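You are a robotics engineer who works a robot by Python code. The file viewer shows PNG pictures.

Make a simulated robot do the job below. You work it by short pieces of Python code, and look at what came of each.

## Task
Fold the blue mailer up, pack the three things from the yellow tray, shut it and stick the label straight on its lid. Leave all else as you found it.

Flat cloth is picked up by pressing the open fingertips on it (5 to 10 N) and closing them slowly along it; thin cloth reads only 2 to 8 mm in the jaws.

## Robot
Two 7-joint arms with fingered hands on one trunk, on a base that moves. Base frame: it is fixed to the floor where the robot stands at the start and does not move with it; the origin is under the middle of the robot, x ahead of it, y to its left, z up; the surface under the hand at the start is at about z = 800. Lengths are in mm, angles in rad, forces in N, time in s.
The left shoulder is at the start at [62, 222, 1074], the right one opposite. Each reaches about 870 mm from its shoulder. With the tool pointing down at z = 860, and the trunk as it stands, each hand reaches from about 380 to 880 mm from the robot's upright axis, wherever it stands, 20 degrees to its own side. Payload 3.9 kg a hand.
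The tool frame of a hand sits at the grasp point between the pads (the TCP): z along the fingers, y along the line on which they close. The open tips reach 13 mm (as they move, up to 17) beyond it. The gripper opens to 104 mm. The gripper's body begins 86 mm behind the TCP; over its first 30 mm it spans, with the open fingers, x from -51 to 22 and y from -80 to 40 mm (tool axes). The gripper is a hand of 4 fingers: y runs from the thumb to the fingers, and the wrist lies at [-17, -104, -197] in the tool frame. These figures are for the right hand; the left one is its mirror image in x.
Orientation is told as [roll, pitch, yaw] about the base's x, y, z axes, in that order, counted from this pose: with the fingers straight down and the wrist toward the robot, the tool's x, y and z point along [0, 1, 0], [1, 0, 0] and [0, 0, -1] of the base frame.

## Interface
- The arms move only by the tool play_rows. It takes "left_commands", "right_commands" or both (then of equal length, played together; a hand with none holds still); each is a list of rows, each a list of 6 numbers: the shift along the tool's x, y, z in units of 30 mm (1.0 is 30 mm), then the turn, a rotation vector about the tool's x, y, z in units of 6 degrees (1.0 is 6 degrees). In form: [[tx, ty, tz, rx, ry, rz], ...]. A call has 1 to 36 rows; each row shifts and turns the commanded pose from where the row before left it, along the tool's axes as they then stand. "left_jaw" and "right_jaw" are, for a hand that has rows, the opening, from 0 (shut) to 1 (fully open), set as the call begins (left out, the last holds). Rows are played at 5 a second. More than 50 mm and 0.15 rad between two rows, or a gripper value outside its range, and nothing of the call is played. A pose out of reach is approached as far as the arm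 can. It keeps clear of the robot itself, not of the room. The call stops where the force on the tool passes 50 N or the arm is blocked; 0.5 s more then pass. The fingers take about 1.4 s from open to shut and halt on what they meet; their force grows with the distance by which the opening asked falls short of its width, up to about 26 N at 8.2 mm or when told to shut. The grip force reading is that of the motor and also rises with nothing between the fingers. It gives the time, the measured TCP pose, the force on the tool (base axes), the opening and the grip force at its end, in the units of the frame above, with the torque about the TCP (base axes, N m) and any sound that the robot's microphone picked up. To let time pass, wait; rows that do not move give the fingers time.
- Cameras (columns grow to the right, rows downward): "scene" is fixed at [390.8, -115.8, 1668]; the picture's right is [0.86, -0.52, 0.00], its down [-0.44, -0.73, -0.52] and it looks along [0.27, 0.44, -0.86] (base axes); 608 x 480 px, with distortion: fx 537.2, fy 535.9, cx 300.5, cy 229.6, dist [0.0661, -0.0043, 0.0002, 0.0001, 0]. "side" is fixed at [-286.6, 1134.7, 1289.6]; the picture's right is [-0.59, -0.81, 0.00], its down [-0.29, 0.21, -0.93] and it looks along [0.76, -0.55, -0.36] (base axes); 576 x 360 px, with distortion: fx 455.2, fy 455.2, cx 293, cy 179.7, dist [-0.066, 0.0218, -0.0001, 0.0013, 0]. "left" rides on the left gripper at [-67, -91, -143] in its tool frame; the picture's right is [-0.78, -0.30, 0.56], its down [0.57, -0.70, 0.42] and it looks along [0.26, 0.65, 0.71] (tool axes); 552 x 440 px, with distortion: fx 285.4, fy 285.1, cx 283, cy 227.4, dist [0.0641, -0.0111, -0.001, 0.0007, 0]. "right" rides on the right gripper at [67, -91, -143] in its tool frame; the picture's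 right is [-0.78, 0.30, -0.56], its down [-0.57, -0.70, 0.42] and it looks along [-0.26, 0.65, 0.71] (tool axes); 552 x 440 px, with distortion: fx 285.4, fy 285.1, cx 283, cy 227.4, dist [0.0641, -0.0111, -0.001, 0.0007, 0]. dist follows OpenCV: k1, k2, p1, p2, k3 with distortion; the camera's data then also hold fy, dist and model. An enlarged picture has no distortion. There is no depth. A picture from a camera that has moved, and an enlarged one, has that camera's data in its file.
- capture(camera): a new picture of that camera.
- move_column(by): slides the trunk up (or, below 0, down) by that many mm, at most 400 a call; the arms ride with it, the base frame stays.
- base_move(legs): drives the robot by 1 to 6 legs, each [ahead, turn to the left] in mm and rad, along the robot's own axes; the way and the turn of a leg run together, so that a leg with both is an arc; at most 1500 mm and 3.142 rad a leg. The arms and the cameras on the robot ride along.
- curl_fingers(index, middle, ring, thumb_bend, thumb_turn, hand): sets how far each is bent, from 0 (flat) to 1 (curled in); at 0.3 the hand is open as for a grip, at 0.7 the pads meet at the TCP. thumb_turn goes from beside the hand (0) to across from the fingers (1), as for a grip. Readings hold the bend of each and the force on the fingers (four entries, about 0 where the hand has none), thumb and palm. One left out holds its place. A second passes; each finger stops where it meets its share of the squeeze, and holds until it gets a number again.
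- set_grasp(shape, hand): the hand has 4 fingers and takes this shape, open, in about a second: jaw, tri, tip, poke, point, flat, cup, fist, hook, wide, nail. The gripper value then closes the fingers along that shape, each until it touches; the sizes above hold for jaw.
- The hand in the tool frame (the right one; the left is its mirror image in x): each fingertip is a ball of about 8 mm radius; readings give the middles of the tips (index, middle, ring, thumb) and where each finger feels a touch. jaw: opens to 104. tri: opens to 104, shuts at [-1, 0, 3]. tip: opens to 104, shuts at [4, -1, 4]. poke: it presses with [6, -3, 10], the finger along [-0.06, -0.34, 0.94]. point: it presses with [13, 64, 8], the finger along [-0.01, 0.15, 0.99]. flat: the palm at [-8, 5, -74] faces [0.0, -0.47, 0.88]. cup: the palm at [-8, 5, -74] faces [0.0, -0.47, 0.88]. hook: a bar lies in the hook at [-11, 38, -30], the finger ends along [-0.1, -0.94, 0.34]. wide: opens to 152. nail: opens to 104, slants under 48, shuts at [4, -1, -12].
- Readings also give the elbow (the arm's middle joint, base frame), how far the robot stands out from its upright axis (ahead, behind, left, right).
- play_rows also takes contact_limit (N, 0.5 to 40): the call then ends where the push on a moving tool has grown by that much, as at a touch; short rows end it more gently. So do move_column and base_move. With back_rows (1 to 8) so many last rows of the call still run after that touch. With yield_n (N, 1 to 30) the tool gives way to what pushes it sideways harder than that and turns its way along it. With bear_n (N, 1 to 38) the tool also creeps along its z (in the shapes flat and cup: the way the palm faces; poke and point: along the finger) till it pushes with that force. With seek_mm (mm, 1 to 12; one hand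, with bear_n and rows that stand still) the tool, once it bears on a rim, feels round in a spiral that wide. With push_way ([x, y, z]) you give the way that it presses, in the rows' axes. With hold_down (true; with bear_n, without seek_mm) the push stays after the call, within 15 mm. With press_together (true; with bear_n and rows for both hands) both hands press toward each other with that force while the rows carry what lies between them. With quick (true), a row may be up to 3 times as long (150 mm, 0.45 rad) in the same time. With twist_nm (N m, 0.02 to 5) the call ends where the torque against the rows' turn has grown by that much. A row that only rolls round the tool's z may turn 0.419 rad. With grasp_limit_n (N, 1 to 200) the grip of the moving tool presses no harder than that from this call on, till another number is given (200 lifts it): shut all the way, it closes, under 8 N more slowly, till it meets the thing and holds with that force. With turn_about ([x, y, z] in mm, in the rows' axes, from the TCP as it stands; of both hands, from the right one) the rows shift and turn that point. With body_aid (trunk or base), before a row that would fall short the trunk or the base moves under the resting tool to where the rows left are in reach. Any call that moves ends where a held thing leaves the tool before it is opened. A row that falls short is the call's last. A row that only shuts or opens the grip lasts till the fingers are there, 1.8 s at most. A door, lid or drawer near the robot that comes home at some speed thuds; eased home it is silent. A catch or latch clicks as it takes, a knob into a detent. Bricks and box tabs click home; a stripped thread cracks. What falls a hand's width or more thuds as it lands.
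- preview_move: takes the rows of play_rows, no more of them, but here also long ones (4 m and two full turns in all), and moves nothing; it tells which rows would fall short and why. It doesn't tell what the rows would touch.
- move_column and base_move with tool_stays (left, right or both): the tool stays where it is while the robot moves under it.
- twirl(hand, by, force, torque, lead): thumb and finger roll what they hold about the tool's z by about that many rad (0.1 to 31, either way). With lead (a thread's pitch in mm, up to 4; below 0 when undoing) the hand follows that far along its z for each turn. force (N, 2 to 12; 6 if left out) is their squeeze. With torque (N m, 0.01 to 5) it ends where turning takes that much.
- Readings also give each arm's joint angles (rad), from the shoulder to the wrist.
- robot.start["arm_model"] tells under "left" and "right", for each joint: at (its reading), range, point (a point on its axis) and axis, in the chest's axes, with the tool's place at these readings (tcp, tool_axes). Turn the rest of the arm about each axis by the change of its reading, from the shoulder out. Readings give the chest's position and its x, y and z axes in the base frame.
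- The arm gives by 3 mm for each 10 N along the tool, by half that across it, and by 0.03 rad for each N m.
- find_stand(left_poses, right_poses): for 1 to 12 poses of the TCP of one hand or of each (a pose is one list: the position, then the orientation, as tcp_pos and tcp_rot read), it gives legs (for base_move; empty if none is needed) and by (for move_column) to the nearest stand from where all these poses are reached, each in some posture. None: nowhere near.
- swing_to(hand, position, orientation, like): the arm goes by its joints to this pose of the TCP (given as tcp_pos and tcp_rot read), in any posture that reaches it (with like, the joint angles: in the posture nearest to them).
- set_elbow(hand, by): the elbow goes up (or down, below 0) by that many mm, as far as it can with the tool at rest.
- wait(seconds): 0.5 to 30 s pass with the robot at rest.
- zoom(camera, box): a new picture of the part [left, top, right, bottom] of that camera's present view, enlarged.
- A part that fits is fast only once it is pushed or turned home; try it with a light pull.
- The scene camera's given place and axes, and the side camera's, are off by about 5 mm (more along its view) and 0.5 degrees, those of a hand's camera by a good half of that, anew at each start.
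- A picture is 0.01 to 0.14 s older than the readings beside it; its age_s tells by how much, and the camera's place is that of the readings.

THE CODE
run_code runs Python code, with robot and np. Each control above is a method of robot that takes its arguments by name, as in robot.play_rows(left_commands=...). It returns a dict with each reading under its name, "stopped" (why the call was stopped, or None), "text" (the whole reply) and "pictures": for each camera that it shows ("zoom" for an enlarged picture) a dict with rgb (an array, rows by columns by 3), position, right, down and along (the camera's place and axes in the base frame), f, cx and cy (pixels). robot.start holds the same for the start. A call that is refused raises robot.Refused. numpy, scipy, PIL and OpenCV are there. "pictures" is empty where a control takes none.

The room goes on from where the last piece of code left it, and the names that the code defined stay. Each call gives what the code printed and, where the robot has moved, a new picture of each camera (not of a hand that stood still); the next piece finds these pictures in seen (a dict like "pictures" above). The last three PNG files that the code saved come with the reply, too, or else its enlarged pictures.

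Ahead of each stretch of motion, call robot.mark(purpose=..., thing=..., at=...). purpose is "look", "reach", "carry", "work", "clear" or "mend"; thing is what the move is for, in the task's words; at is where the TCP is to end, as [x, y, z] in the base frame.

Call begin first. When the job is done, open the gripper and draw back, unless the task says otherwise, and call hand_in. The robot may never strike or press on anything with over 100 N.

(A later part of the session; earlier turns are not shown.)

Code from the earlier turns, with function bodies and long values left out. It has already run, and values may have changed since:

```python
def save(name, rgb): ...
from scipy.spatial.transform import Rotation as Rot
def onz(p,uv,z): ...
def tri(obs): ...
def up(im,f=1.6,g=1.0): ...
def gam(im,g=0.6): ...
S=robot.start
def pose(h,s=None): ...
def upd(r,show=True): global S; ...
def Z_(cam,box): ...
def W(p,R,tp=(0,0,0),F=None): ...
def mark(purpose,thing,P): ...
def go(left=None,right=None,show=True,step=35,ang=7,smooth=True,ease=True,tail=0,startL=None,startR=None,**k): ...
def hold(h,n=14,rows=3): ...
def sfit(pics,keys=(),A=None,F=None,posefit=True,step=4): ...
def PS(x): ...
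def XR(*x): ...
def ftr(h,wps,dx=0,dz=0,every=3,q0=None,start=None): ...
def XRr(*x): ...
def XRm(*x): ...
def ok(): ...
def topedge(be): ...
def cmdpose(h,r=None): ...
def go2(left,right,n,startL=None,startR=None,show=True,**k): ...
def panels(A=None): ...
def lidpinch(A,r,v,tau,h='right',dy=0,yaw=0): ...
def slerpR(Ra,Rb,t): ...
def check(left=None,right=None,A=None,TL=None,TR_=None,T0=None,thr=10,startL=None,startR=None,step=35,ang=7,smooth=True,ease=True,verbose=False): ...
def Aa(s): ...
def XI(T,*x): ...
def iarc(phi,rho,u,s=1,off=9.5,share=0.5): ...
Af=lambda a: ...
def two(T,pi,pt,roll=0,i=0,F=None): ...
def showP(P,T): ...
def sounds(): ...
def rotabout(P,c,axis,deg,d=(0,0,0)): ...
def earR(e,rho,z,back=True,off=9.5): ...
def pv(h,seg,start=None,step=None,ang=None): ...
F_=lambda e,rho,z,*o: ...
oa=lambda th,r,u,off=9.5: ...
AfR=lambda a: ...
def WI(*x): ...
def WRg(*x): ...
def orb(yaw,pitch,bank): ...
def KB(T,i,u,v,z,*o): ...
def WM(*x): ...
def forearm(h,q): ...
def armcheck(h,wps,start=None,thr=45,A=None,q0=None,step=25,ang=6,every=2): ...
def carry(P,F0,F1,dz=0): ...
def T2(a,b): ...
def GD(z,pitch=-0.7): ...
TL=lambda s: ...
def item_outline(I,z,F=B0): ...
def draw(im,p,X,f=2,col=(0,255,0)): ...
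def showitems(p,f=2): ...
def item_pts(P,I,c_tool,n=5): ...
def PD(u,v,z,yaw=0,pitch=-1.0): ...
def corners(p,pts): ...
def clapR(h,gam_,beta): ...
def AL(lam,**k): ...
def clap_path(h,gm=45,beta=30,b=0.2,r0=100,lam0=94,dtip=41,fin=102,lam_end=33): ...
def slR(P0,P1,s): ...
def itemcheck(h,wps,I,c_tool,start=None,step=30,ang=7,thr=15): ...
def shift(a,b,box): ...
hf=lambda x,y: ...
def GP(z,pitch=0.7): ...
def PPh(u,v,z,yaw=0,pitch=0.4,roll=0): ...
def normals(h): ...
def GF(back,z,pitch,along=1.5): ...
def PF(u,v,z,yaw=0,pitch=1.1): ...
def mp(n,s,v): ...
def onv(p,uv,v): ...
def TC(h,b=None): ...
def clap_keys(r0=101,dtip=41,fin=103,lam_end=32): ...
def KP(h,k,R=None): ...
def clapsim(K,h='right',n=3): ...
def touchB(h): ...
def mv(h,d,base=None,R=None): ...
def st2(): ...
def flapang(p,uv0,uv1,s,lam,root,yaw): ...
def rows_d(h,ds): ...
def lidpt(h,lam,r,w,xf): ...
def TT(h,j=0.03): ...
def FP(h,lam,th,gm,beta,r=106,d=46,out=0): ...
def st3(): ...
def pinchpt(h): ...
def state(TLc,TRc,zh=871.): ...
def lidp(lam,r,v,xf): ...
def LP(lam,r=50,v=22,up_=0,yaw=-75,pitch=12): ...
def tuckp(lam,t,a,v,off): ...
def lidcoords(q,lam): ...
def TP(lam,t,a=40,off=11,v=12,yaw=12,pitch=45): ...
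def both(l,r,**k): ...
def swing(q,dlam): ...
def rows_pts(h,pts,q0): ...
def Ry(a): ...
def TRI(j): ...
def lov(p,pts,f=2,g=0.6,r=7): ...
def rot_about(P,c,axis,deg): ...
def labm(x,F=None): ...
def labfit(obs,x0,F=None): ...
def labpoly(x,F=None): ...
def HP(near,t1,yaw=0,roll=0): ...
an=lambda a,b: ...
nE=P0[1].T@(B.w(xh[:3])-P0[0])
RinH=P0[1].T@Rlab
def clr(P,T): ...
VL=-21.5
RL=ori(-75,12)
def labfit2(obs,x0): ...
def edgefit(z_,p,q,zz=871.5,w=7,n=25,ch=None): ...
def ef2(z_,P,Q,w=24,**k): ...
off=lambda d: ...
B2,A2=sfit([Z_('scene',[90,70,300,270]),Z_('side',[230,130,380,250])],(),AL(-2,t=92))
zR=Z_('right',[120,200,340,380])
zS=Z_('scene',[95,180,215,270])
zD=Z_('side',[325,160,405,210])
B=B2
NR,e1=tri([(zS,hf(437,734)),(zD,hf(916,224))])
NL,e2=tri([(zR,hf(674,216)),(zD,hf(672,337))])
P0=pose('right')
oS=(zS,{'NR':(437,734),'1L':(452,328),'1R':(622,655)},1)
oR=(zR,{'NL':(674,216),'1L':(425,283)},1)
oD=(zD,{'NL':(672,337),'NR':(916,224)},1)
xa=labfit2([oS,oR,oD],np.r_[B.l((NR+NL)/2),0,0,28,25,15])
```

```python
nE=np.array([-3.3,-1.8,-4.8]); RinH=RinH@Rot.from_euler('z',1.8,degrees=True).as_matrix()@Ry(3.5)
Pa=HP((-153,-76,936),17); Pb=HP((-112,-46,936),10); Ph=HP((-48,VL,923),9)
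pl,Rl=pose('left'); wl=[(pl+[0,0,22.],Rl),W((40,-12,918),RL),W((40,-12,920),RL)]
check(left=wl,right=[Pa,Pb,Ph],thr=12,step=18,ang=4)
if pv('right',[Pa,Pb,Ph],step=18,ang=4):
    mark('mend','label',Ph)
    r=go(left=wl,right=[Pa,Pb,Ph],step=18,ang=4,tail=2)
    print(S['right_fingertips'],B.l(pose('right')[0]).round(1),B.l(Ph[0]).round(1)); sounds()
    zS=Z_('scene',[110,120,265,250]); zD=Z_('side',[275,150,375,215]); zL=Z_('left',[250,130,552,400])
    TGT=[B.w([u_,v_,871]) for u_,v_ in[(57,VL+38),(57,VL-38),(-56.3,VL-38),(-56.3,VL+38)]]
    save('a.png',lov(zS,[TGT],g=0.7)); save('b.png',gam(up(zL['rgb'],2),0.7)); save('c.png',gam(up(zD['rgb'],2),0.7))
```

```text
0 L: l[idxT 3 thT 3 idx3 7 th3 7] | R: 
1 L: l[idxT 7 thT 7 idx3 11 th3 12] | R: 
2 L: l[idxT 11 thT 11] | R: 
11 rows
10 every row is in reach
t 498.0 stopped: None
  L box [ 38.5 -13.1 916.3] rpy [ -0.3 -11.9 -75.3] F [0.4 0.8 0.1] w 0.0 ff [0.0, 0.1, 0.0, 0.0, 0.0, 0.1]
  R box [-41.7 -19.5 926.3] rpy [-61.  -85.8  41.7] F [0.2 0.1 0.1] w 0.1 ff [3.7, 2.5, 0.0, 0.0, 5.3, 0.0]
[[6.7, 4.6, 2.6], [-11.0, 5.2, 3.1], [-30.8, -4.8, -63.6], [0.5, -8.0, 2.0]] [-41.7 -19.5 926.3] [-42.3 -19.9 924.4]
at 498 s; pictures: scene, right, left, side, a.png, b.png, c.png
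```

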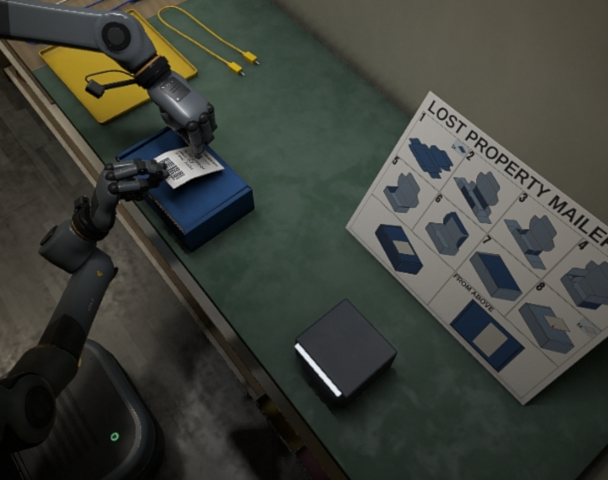

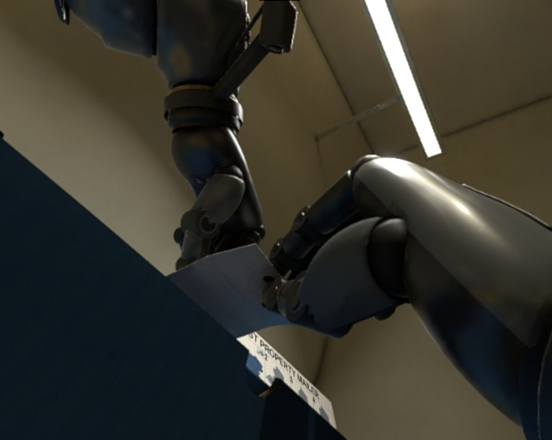

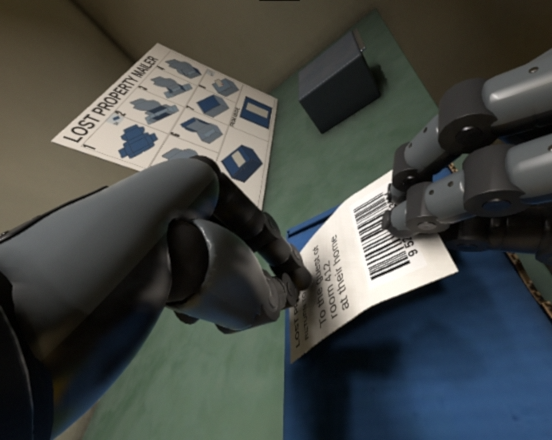

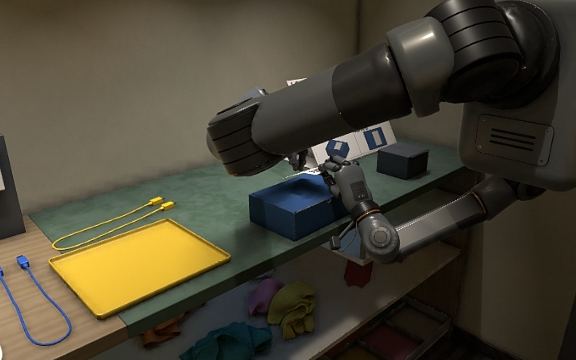

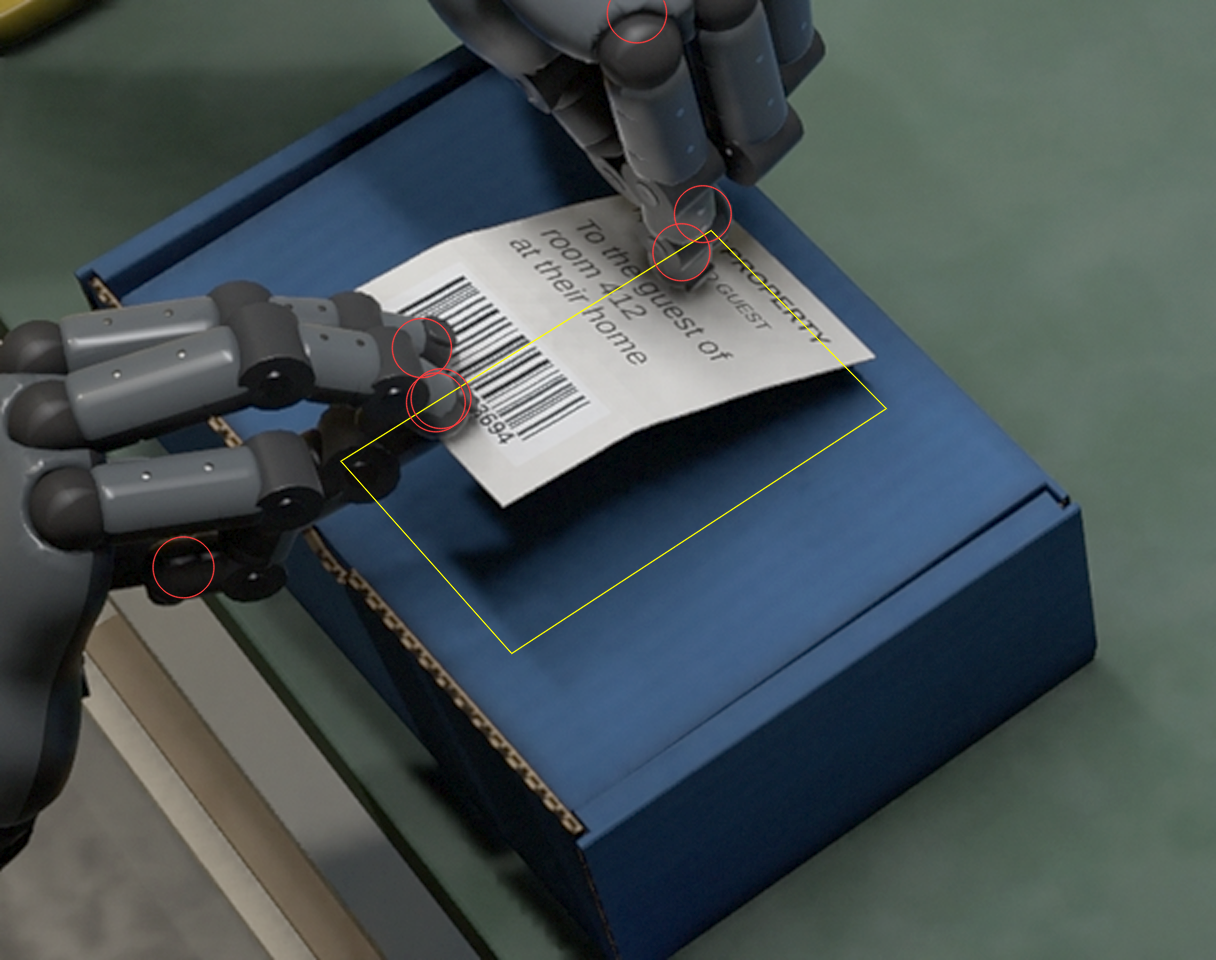

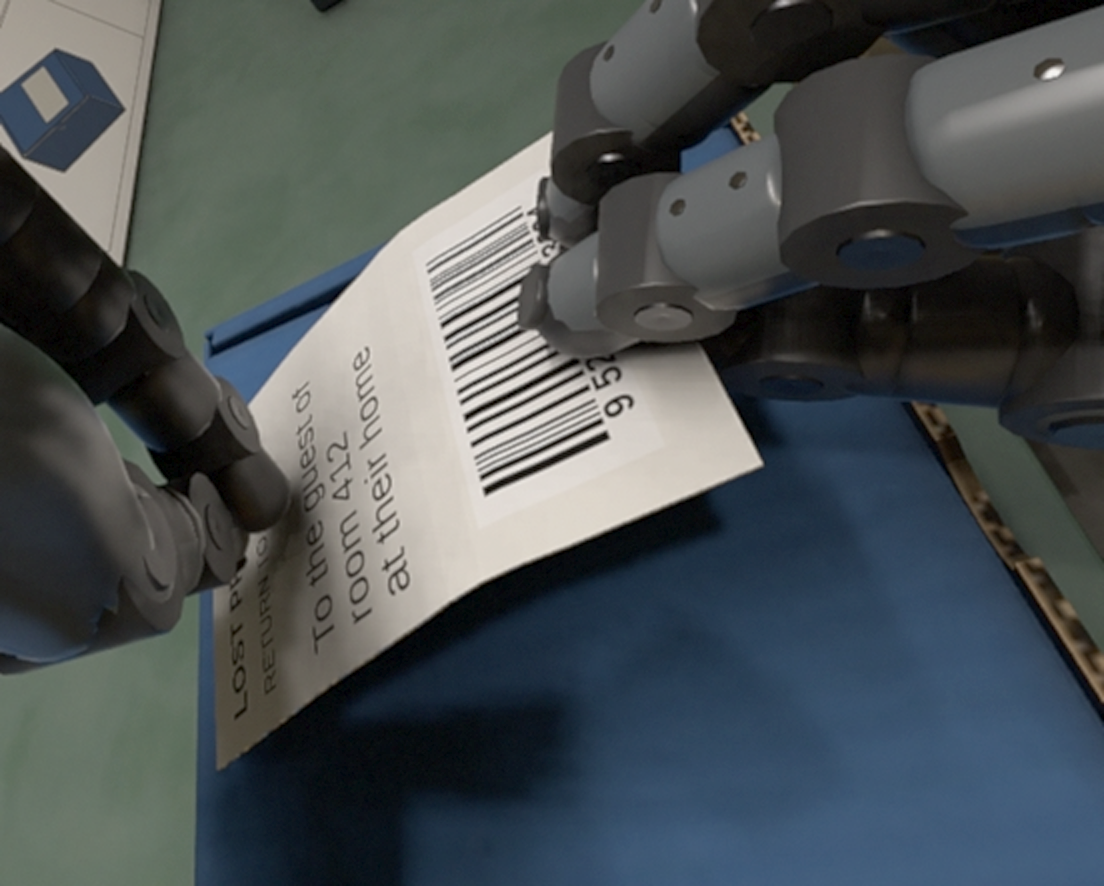

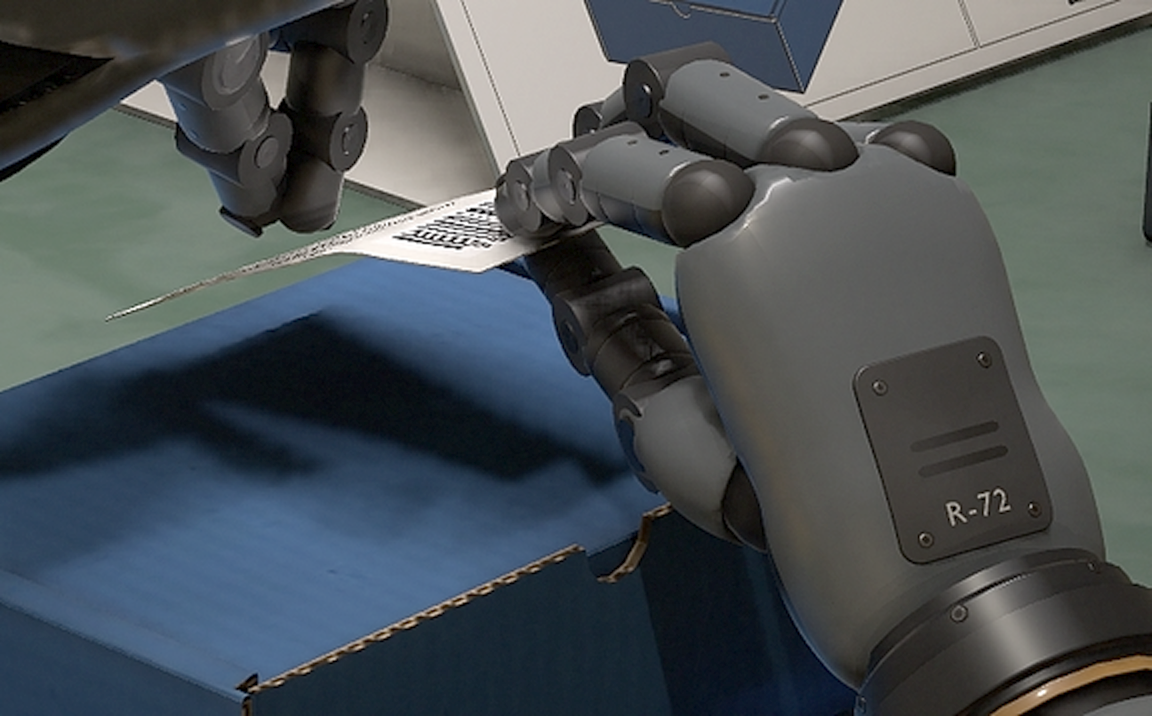

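```python
oS=(zS,{'FR':(876,358),'NR':(505,507)},1); oS2=(zS,{'1L':(450,238),'1R':(632,432)},0.4)
oL=(zL,{'NL':(763,464),'FL':(218,769)},1); oL2=(zL,{'1L':(476,585),'1R':(402,228)},0.4)
oD=(zD,{'FL':(106,320),'NL':(481,272)},1); oD2=(zD,{'1L':(345,253)},0.4)
xa=labfit2([oS,oL,oD,oS2,oL2,oD2],np.r_[-48,VL,925,0,0,3,22,28]); print({k:B.l(v).round(1) for k,v in labm(xa).items()})
print('L lid',ef2(zL,[74.6,42,871.5],[74.6,18,871.5],w=16,ch=(0,1,-1))); print('S lid',ef2(zS,[74.6,-100,871.5],[74.6,-5,871.5],w=10,ch=(0,1,-1)))
print('S label far',edgefit(zS,(876,358),(735,222),zz=labm(xa)['FR'][2]))
print(np.round([B.l(onz(zS,hf(*p),871.5)).ravel() for p in [(75,274),(583,848),(1081,508)]],1))
save('a.png',lov(zS,[labpoly(xa)])); save('b.png',lov(zL,[labpoly(xa)]))
```

```text
fit [-47.76 -21.61 923.74   2.1    1.77   6.99  23.02  28.01] rms 0.41
{'NL': array([-49.2,  16.3, 924.9]), 'NR': array([-46.4, -59.6, 922.6]), '1L': array([-11.7,  17.9, 920.3]), '1R': array([ -8.9, -58. , 918. ]), '2L': array([ 23. ,  19.6, 905.6]), '2R': array([ 25.8, -56.3, 903.2]), 'FL': array([ 56.3,  21.4, 887.8]), 'FR': array([ 59.1, -54.5, 885.5])}
code268:7: RuntimeWarning: invalid value encountered in divide
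  pts.append(B.l(onz(z_,(X*g[:,None]).sum(0)/g.sum(),zz)).ravel()[:2])
Traceback (most recent call last):
  File "code276", line 5, in <module>
    print('L lid',ef2(zL,[74.6,42,871.5],[74.6,18,871.5],w=16,ch=(0,1,-1))); print('S lid',ef2(zS,[74.6,-100,871.5],[74.6,-5,871.5],w=10,ch=(0,1,-1)))
                  ~~~^^^^^^^^^^^^^^^^^^^^^^^^^^^^^^^^^^^^^^^^^^^^^^^^^^^^^
  File "code269", line 9, in ef2
    c,a_,e=edgefit(z_,f(P),f(Q),w=w,**k); return c,a_,e
           ~~~~~~~^^^^^^^^^^^^^^^^^^^^^^
  File "code268", line 8, in edgefit
    pts=np.array(pts); c=pts.mean(0); U,s_,Vt=np.linalg.svd(pts-c); a_=(np.degrees(np.arctan2(Vt[0,1],Vt[0,0]))+45)%90-45
                                              ~~~~~~~~~~~~~^^^^^^^
numpy.linalg.LinAlgError: SVD did not converge
at 498 s; pictures: none, as the robot has not moved
```

```python
print('L lid',edgefit(zL,(195,880),(199,610),ch=(0,1,-1))); print('S lid',ef2(zS,[74.6,-100,871.5],[74.6,-5,871.5],w=10,ch=(0,1,-1)))
print('S label far',edgefit(zS,(876,358),(735,222),zz=labm(xa)['FR'][2]))
print(np.round([B.l(onz(zS,hf(*p),871.5)).ravel() for p in [(75,274),(583,848),(1081,508)]],1))
save('a.png',lov(zS,[labpoly(xa)])); save('b.png',lov(zL,[labpoly(xa)]))
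```

```text
L lid (array([74.1,  8.8]), np.float64(0.07), np.float64(0.05))
S lid (array([ 74.9, -53.1]), np.float64(0.33), np.float64(0.04))
S label far (array([ 59.1, -26. ]), np.float64(1.16), np.float64(0.09))
[[ -75.9  111.2  871.5]
 [ -74.5 -116.8  871.5]
 [  75.  -116.3  871.5]]
at 498 s; pictures: a.png, b.png
```

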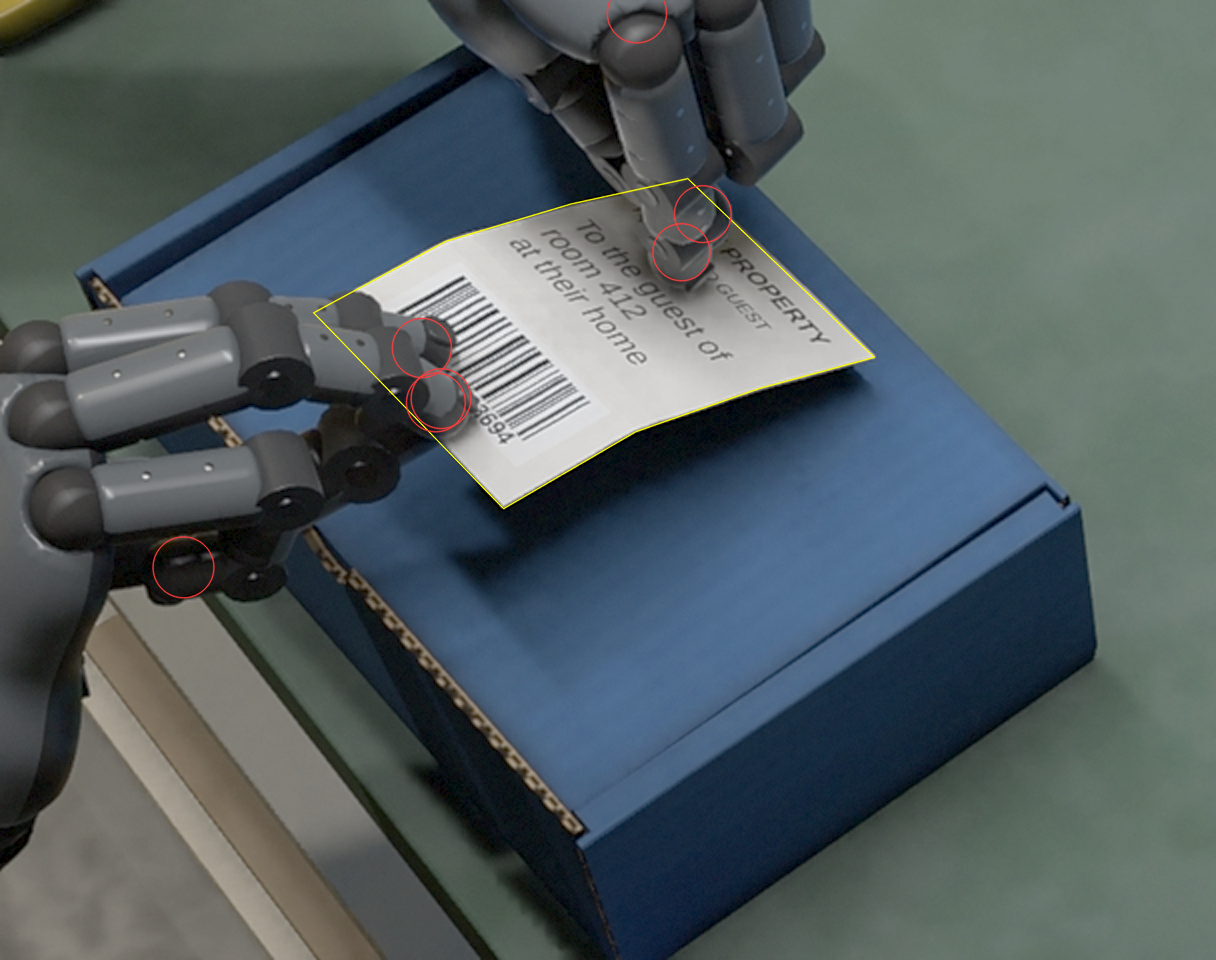

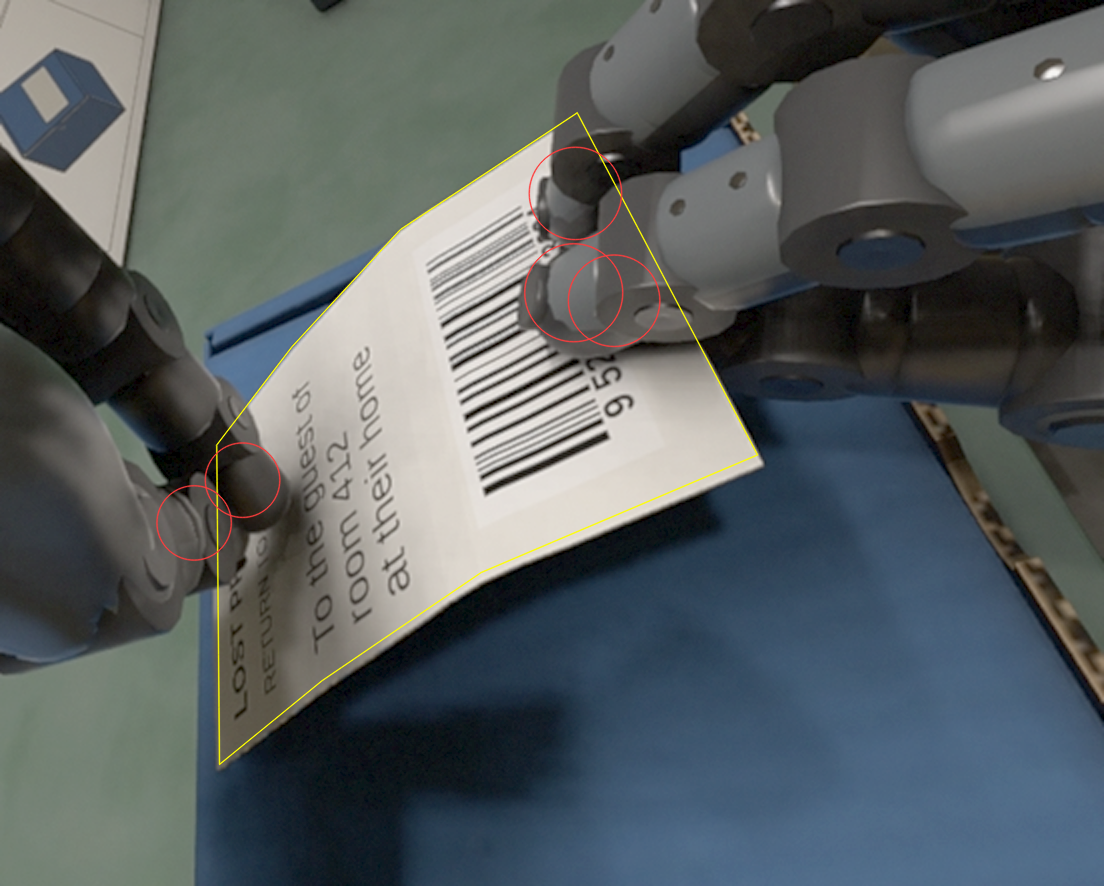

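```python
P0=pose('right'); xh=xa.copy(); xh[3]-=0.2
Rlab=B.R@Rot.from_euler('z',xh[3],degrees=True).as_matrix()@Rot.from_euler('x',xh[4],degrees=True).as_matrix()@Ry(xh[5])
nE=P0[1].T@(B.w(xh[:3])-P0[0]); RinH=P0[1].T@Rlab; print(nE.round(1))
VL=-21.8
wr=[HP((u_,VL,z_),t_) for u_,z_,t_ in [(-48.4,916,7.5),(-48.6,909.5,8.5),(-49.9,906.5,13),(-50.6,904.6,18),(-50.2,900.5,24)]]
Tn=np.array(S['right_fingertips'])
for w_ in wr: print(B.l(w_[0]).round(1),clr(w_,Tn),clr(w_,TRI(0.12)))
wl=[W((38.5,-17,906),RL),W((38.5,-20,894),RL)]
mark('carry','label',wr[-1])
r=go(left=wl,right=wr,step=7,ang=2.5,tail=2)
print(S['right_fingertips'],B.l(pose('right')[0]).round(1),B.l(wr[-1][0]).round(1)); sounds()
zS=Z_('scene',[110,120,265,250]); zD=Z_('side',[275,150,375,215]); zL=Z_('left',[230,200,500,430])
save('a.png',lov(zS,[TGT],g=0.7)); save('b.png',gam(up(zL['rgb'],2),0.7)); save('c.png',gam(up(zD['rgb'],2),0.7))
```

```text
[-3.8 -3.  -4.9]
[-42.3 -19.8 918.4] [('th1', 8.2), ('th2', 8.6)] [('th2', 4.3), ('th1', 4.9)]
[-42.4 -19.8 911.8] [('th2', 3.0), ('th1', 3.6)] [('th2', -1.0), ('th2', -0.3)]
[-43.6 -19.8 908.3] [('th2', 3.7), ('th2', 3.7)] [('th2', -0.9), ('th2', 0.2)]
[-44.1 -19.8 905.9] [('th2', 4.7), ('th2', 5.5)] [('th2', 0.4), ('th2', 0.6)]
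[-43.6 -19.8 901.1] [('th2', 3.9), ('th2', 4.0)] [('th2', -1.0), ('th2', -0.3)]
t 500.5 stopped: None
  L box [ 39.9 -19.8 894.2] rpy [ -0.3 -11.7 -74.8] F [ 0.  -0.5  0. ] w 0.0 ff [0.1, 0.1, 0.1, 0.1, 0.0, 0.0]
  R box [-43.4 -20.6 899.8] rpy [-33.3 -69.6  12.7] F [-0.1 -0.3  0.2] w 0.1 ff [4.0, 2.3, 0.1, 0.1, 5.8, 0.0]
[[7.7, 3.6, 3.0], [-11.0, 5.2, 3.1], [-30.8, -4.8, -63.6], [0.5, -8.0, 2.0]] [-43.4 -20.6 899.8] [-43.6 -19.8 901.1]
at 501 s; pictures: scene, right, left, side, a.png, b.png, c.png
```

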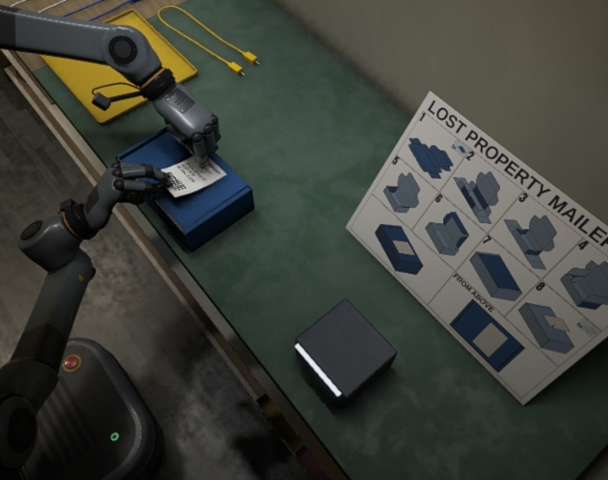

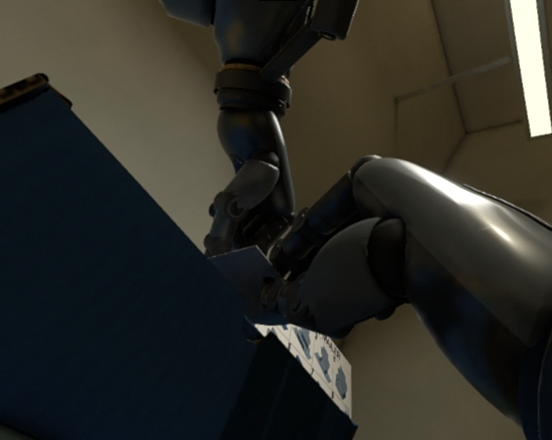

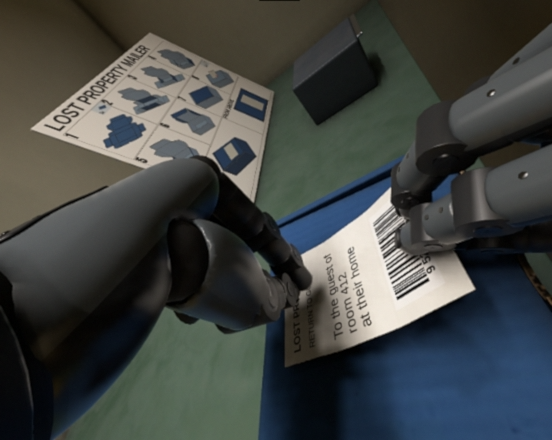

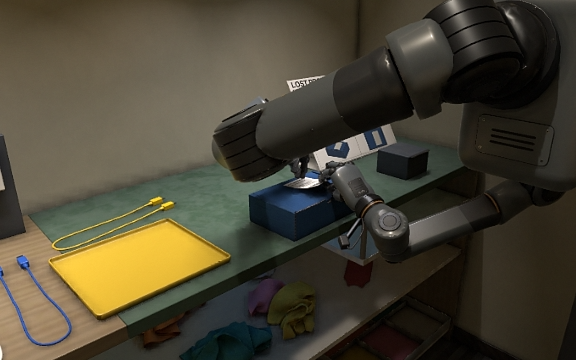

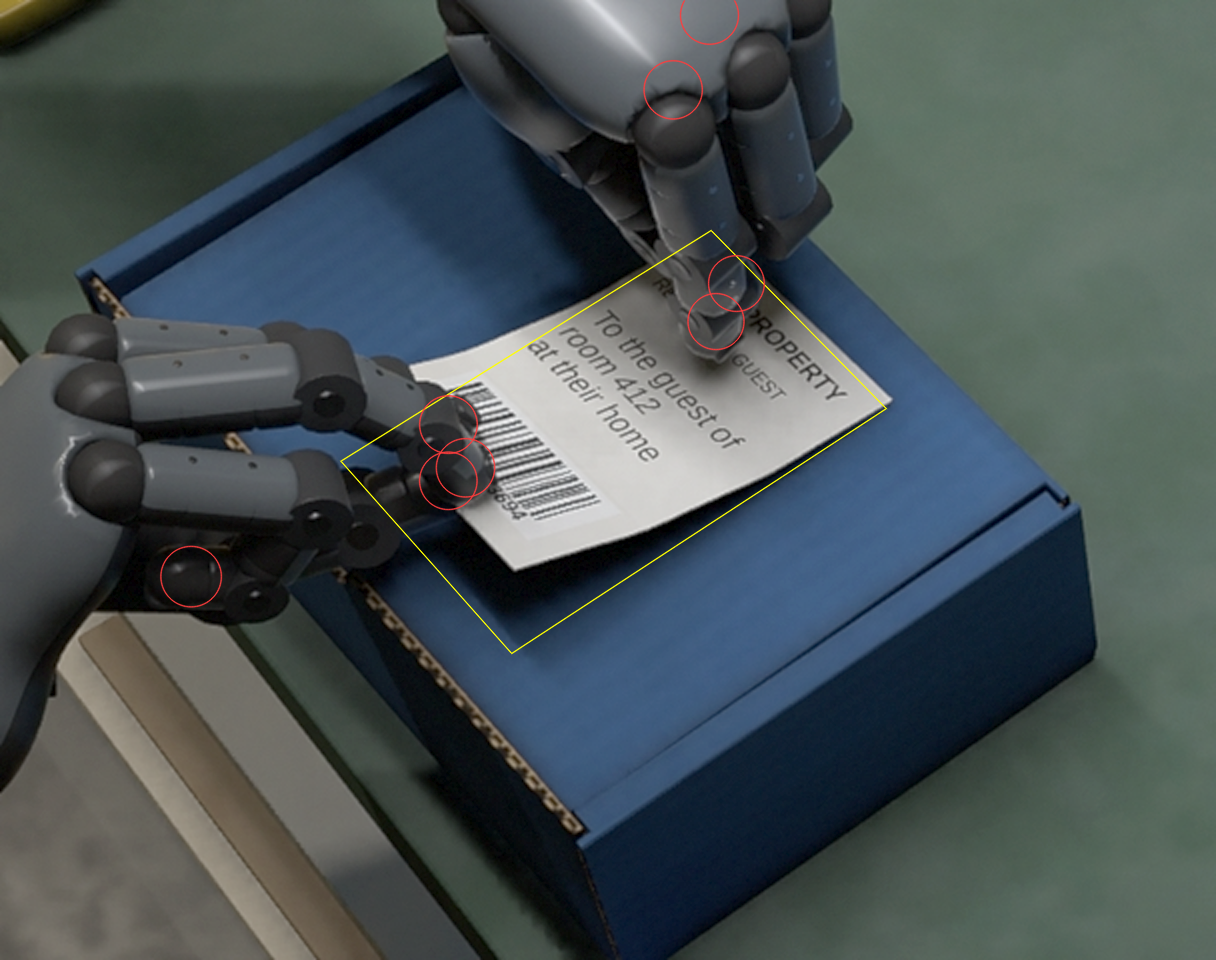

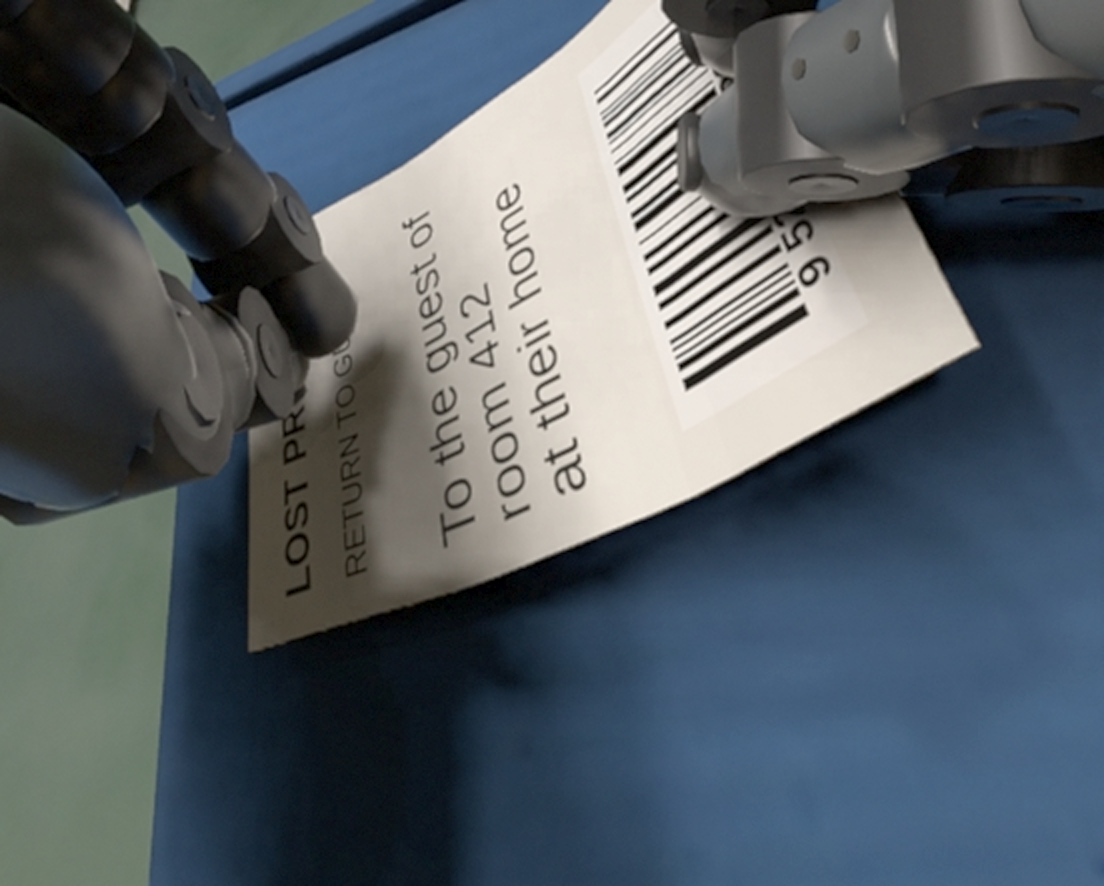

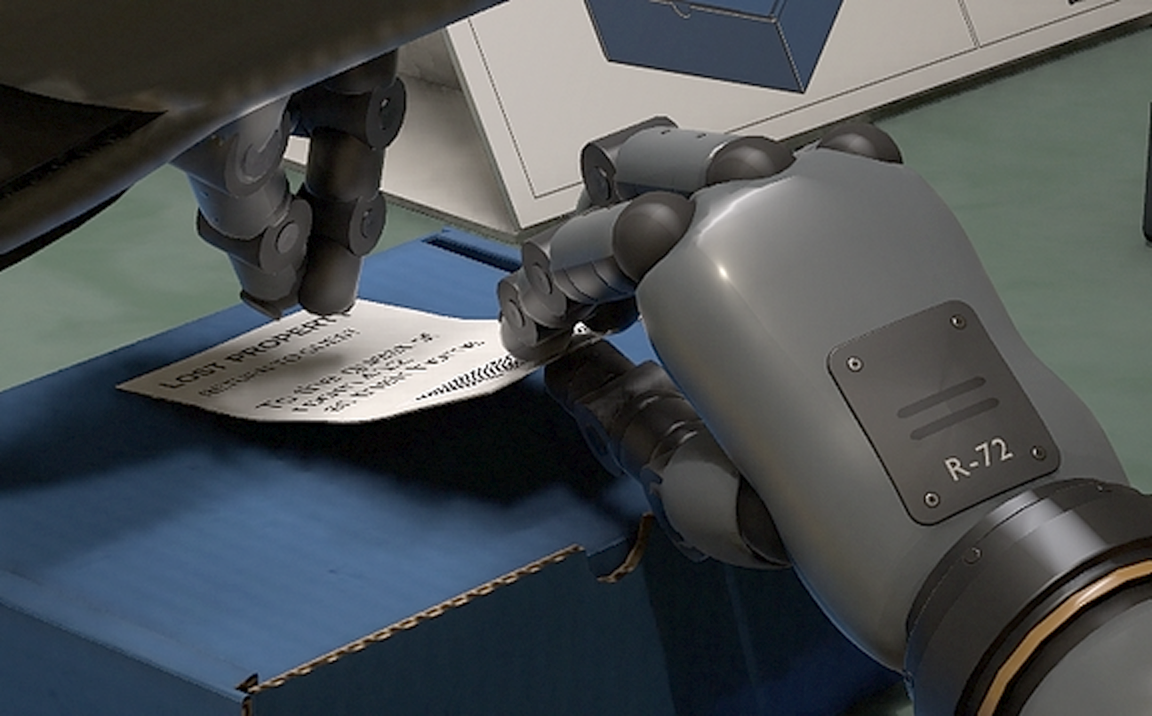

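```python
print('L label',edgefit(zL,(248,652),(249,435))); print('L lid',edgefit(zL,(149,880),(176,495),ch=(0,1,-1)))
print('S label',edgefit(zS,(892,400),(775,284))); print('S lid',ef2(zS,[74.6,-100,871.5],[74.6,-15,871.5],w=10,ch=(0,1,-1)))
oS=(zS,{'FR':(892,400),'NR':(514,571)},1); oL=(zL,{'NL':(981,346),'FL':(248,652)},1); oD=(zD,{'FL':(116,386)},1)
xa=labfit2([oS,oL,oD],np.r_[-49,VL,900,0,0,26,17,3]); print({k:B.l(v).round(1) for k,v in labm(xa).items()})
```

```text
L label (array([58.5,  0.7]), np.float64(1.49), np.float64(0.04))
L lid (array([75.1, 19.6]), np.float64(-0.0), np.float64(0.04))
S label (array([ 58.9, -34.3]), np.float64(1.91), np.float64(0.05))
S lid (array([ 74.9, -58. ]), np.float64(0.31), np.float64(0.03))
fit [-50.42 -22.69 899.88   1.22  -0.98  22.01  15.73   5.96] rms 0.36
{'NL': array([-51.2,  15.3, 899.2]), 'NR': array([-49.6, -60.7, 900.5]), '1L': array([-16.2,  15.8, 885.1]), '1R': array([-14.6, -60.2, 886.4]), '2L': array([ 20.1,  16.4, 874.8]), '2R': array([ 21.8, -59.6, 876.1]), 'FL': array([ 57.7,  17.1, 870.9]), 'FR': array([ 59.3, -58.8, 872.2])}
at 501 s; pictures: none, as the robot has not moved
```

```python
P0=pose('right'); cN=B.w(xa[:3]+[20,0,0])
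Pn=rot_about(P0,cN,[0,0,1],-1.25); Pn=(Pn[0]+B.R@np.array([-0.3,0.6,0.0]),Pn[1])
mark('carry','label',Pn)
r=go(right=[Pn],left=[W((38.5,-20,890),RL)],step=3,ang=1,tail=2)
print(B.l(pose('right')[0]).round(1),B.l(Pn[0]).round(1),np.degrees(Rot.from_matrix(pose('right')[1]@P0[1].T).as_rotvec()).round(2)); sounds()
zS=Z_('scene',[110,120,265,250]); zL=Z_('left',[230,200,500,430])
save('a.png',lov(zS,[TGT],g=0.7)); save('b.png',gam(up(zL['rgb'],2),0.7))
print('L label',ef2(zL,[57.8,12,871.5],[57.8,-10,871.5],w=24)); print('L lid',ef2(zL,[75,40,871.5],[75,0,871.5],w=20,ch=(0,1,-1)))
print('S label',ef2(zS,[57.8,-56,871.5],[57.8,-18,871.5],w=12)); print('S lid',ef2(zS,[74.6,-100,871.5],[74.6,-20,871.5],w=10,ch=(0,1,-1)))
```

```text
t 501.6 stopped: None
  L box [ 39.  -20.2 889.8] rpy [  0.2 -12.  -75. ] F [ 0.1 -0.2  0. ] w 0.0 ff [0.1, 0.0, 0.1, 0.0, 0.0, 0.0]
  R box [-44.2 -18.9 901.7] rpy [-33.2 -69.7  11.6] F [-0.6 -0.5 -0.3] w 0.1 ff [3.8, 2.2, 0.1, 0.1, 5.8, 0.0]
[-44.2 -18.9 901.7] [-43.7 -19.7 899.8] [ 0.06 -0.1  -1.03]
L label (array([58.5,  1.1]), np.float64(0.25), np.float64(0.02))
L lid (array([74.5, 21.2]), np.float64(0.09), np.float64(0.03))
S label (array([ 58.8, -36.9]), np.float64(0.53), np.float64(0.02))
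S lid (array([ 74.9, -60.4]), np.float64(0.29), np.float64(0.04))
at 502 s; pictures: scene, left, side, a.png, b.png
```

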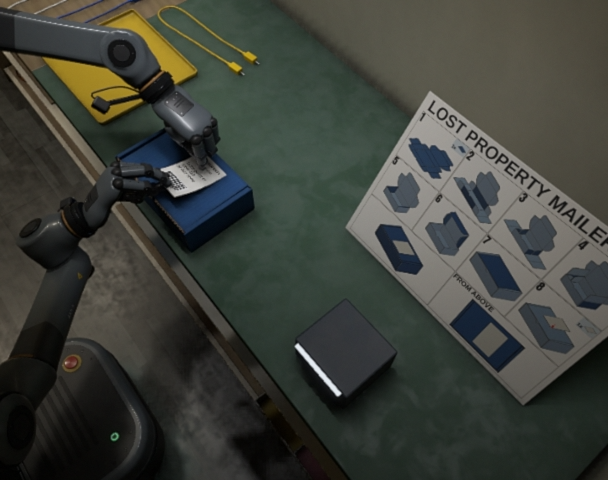

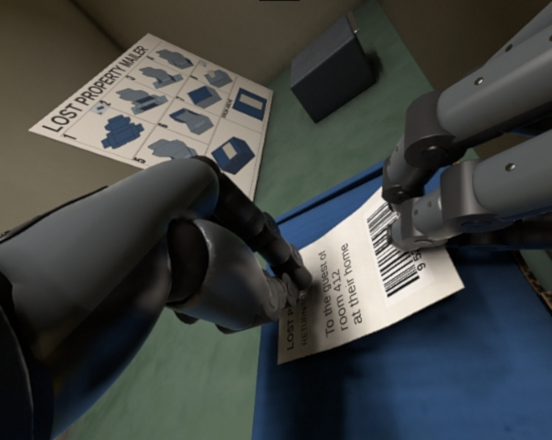

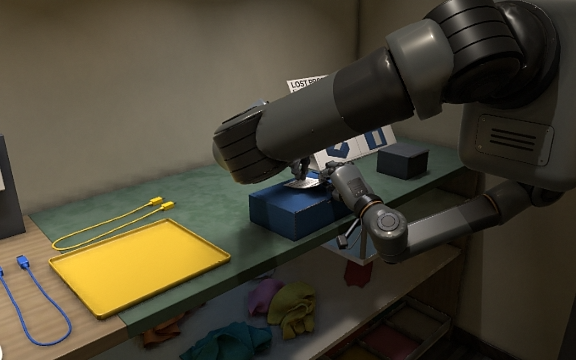

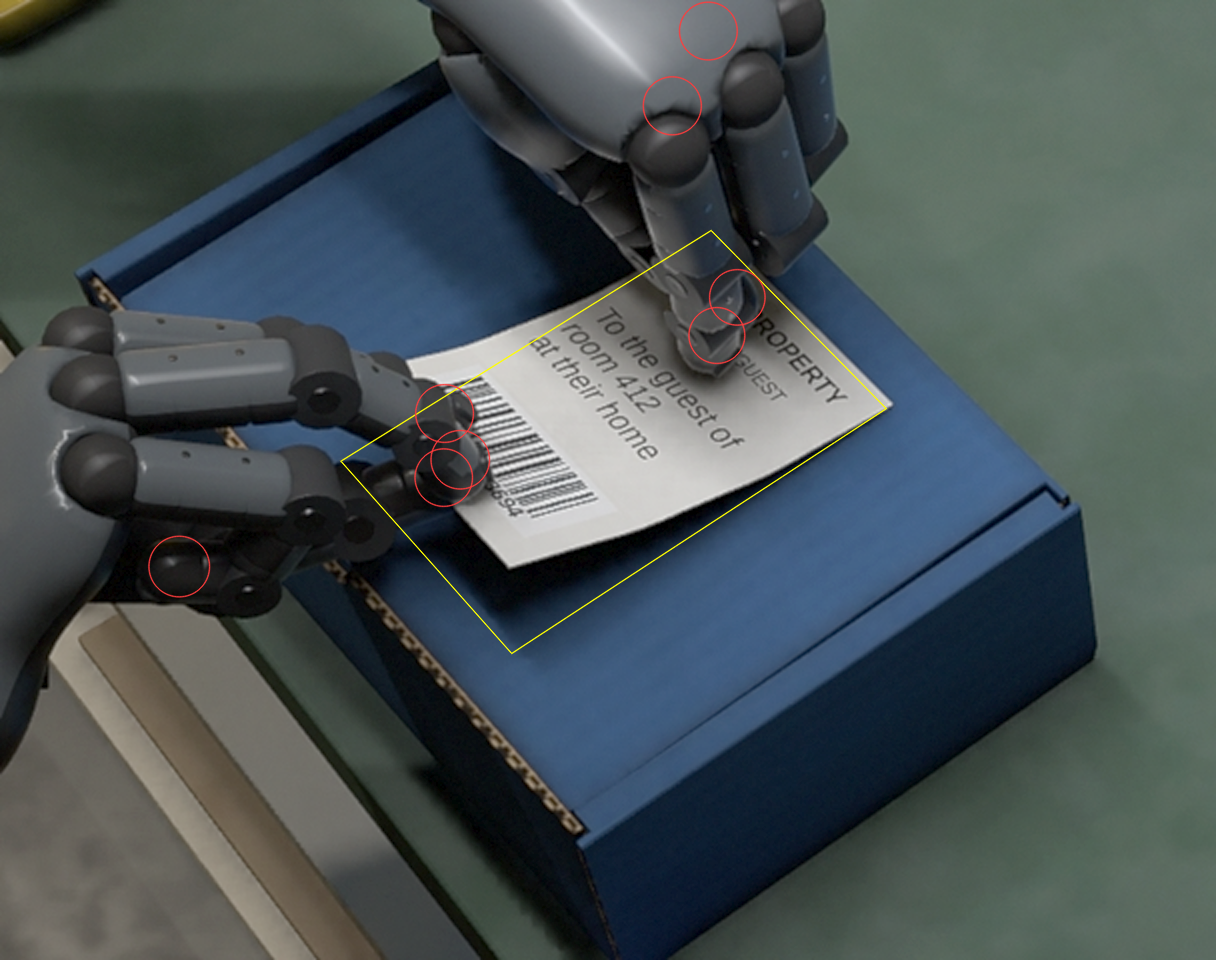

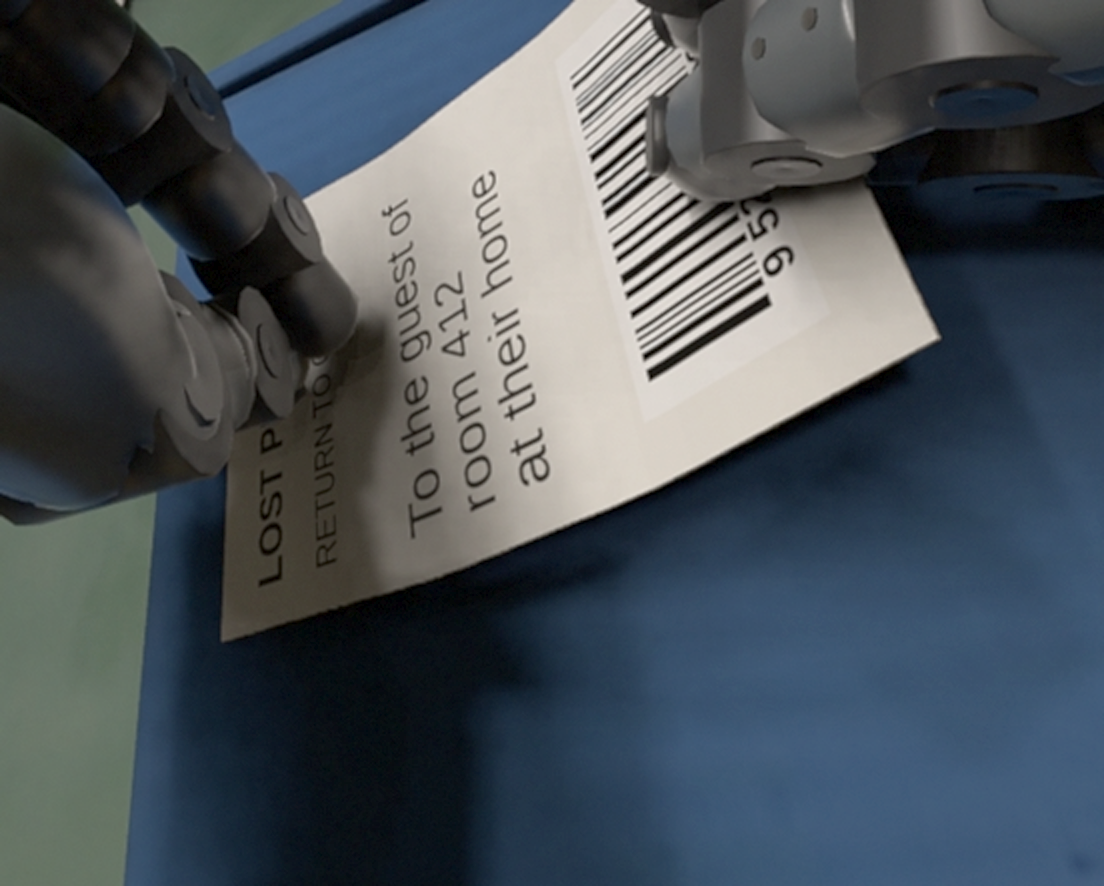

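```python
Pp=W((39,-20.2,881.0),RL)
mark('work','label',Pp)
r=go(left=[Pp],step=5,contact_limit=6)
r=hold('left',8,rows=3); sounds()
mark('clear','label',pose('right'))
r=upd(robot.play_rows(right_commands=[[0]*6]*5,right_jaw=0.12)); sounds()
print(S['right_fingertips'],S.get('right_touch'),S.get('left_still pressing with'))
zS=Z_('scene',[110,120,265,250]); zD=Z_('side',[275,150,375,215]); zL=Z_('left',[230,150,552,430])
print('S label',ef2(zS,[57,-57,871.5],[57,-28,871.5],w=14)); print('S lid',ef2(zS,[74.6,-100,871.5],[74.6,-25,871.5],w=10,ch=(0,1,-1)))
save('a.png',lov(zS,[TGT],g=0.7)); save('b.png',gam(up(zL['rgb'],2),0.7)); save('c.png',gam(up(zD['rgb'],2),0.7))
```

```text
t 502.4 stopped: None
  L box [ 38.2 -20.6 881.6] rpy [  0.1 -12.3 -74.9] F [-0.6 -1.   2.4] w 0.0 ff [0.1, 0.0, 0.1, 0.0, 0.0, 0.1]
  R box [-44.3 -18.9 901.6] rpy [-33.3 -69.6  11.6] F [ 0.2 -0.6 -0.2] w 0.1 ff [4.0, 2.0, 0.1, 0.1, 5.8, 0.0]
t 503.2 stopped: None
  L box [ 38.3 -20.4 881.3] rpy [  0.1 -12.4 -74.9] F [-0.9  1.6  7.1] w 0.0 ff [0.0, 0.0, 0.0, 0.2, 0.0, 0.0]
  R box [-44.3 -19.  901.7] rpy [-33.3 -69.7  11.6] F [ 0.6 -0.8 -1. ] w 0.1 ff [3.7, 1.8, 0.1, 0.1, 5.8, 0.0]
t 505.5 stopped: None
  L box [ 38.3 -20.4 881.3] rpy [  0.1 -12.4 -74.9] F [-1.5  0.3  7.1] w 0.0 ff [0.0, 0.0, 0.0, 0.0, 0.0, 0.1]
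  R box [-44.6 -18.6 901.9] rpy [-33.3 -69.7  11.6] F [ 1.2  1.1 -0.8] w 15.1 ff [0.1, 0.1, 0.0, 0.1, 0.3, 0.1]
[[7.6, 14.7, 4.0], [-11.3, 14.2, 4.1], [-30.1, -7.2, -54.2], [-0.1, -16.1, 2.9]] [None, None, None, [-0.7, -8.1, 3.4]] 8
S label (array([ 56.5, -42.7]), np.float64(-0.13), np.float64(0.03))
S lid (array([ 74.9, -62.8]), np.float64(0.3), np.float64(0.05))
at 506 s; pictures: scene, right, left, side, a.png, b.png, c.png
```

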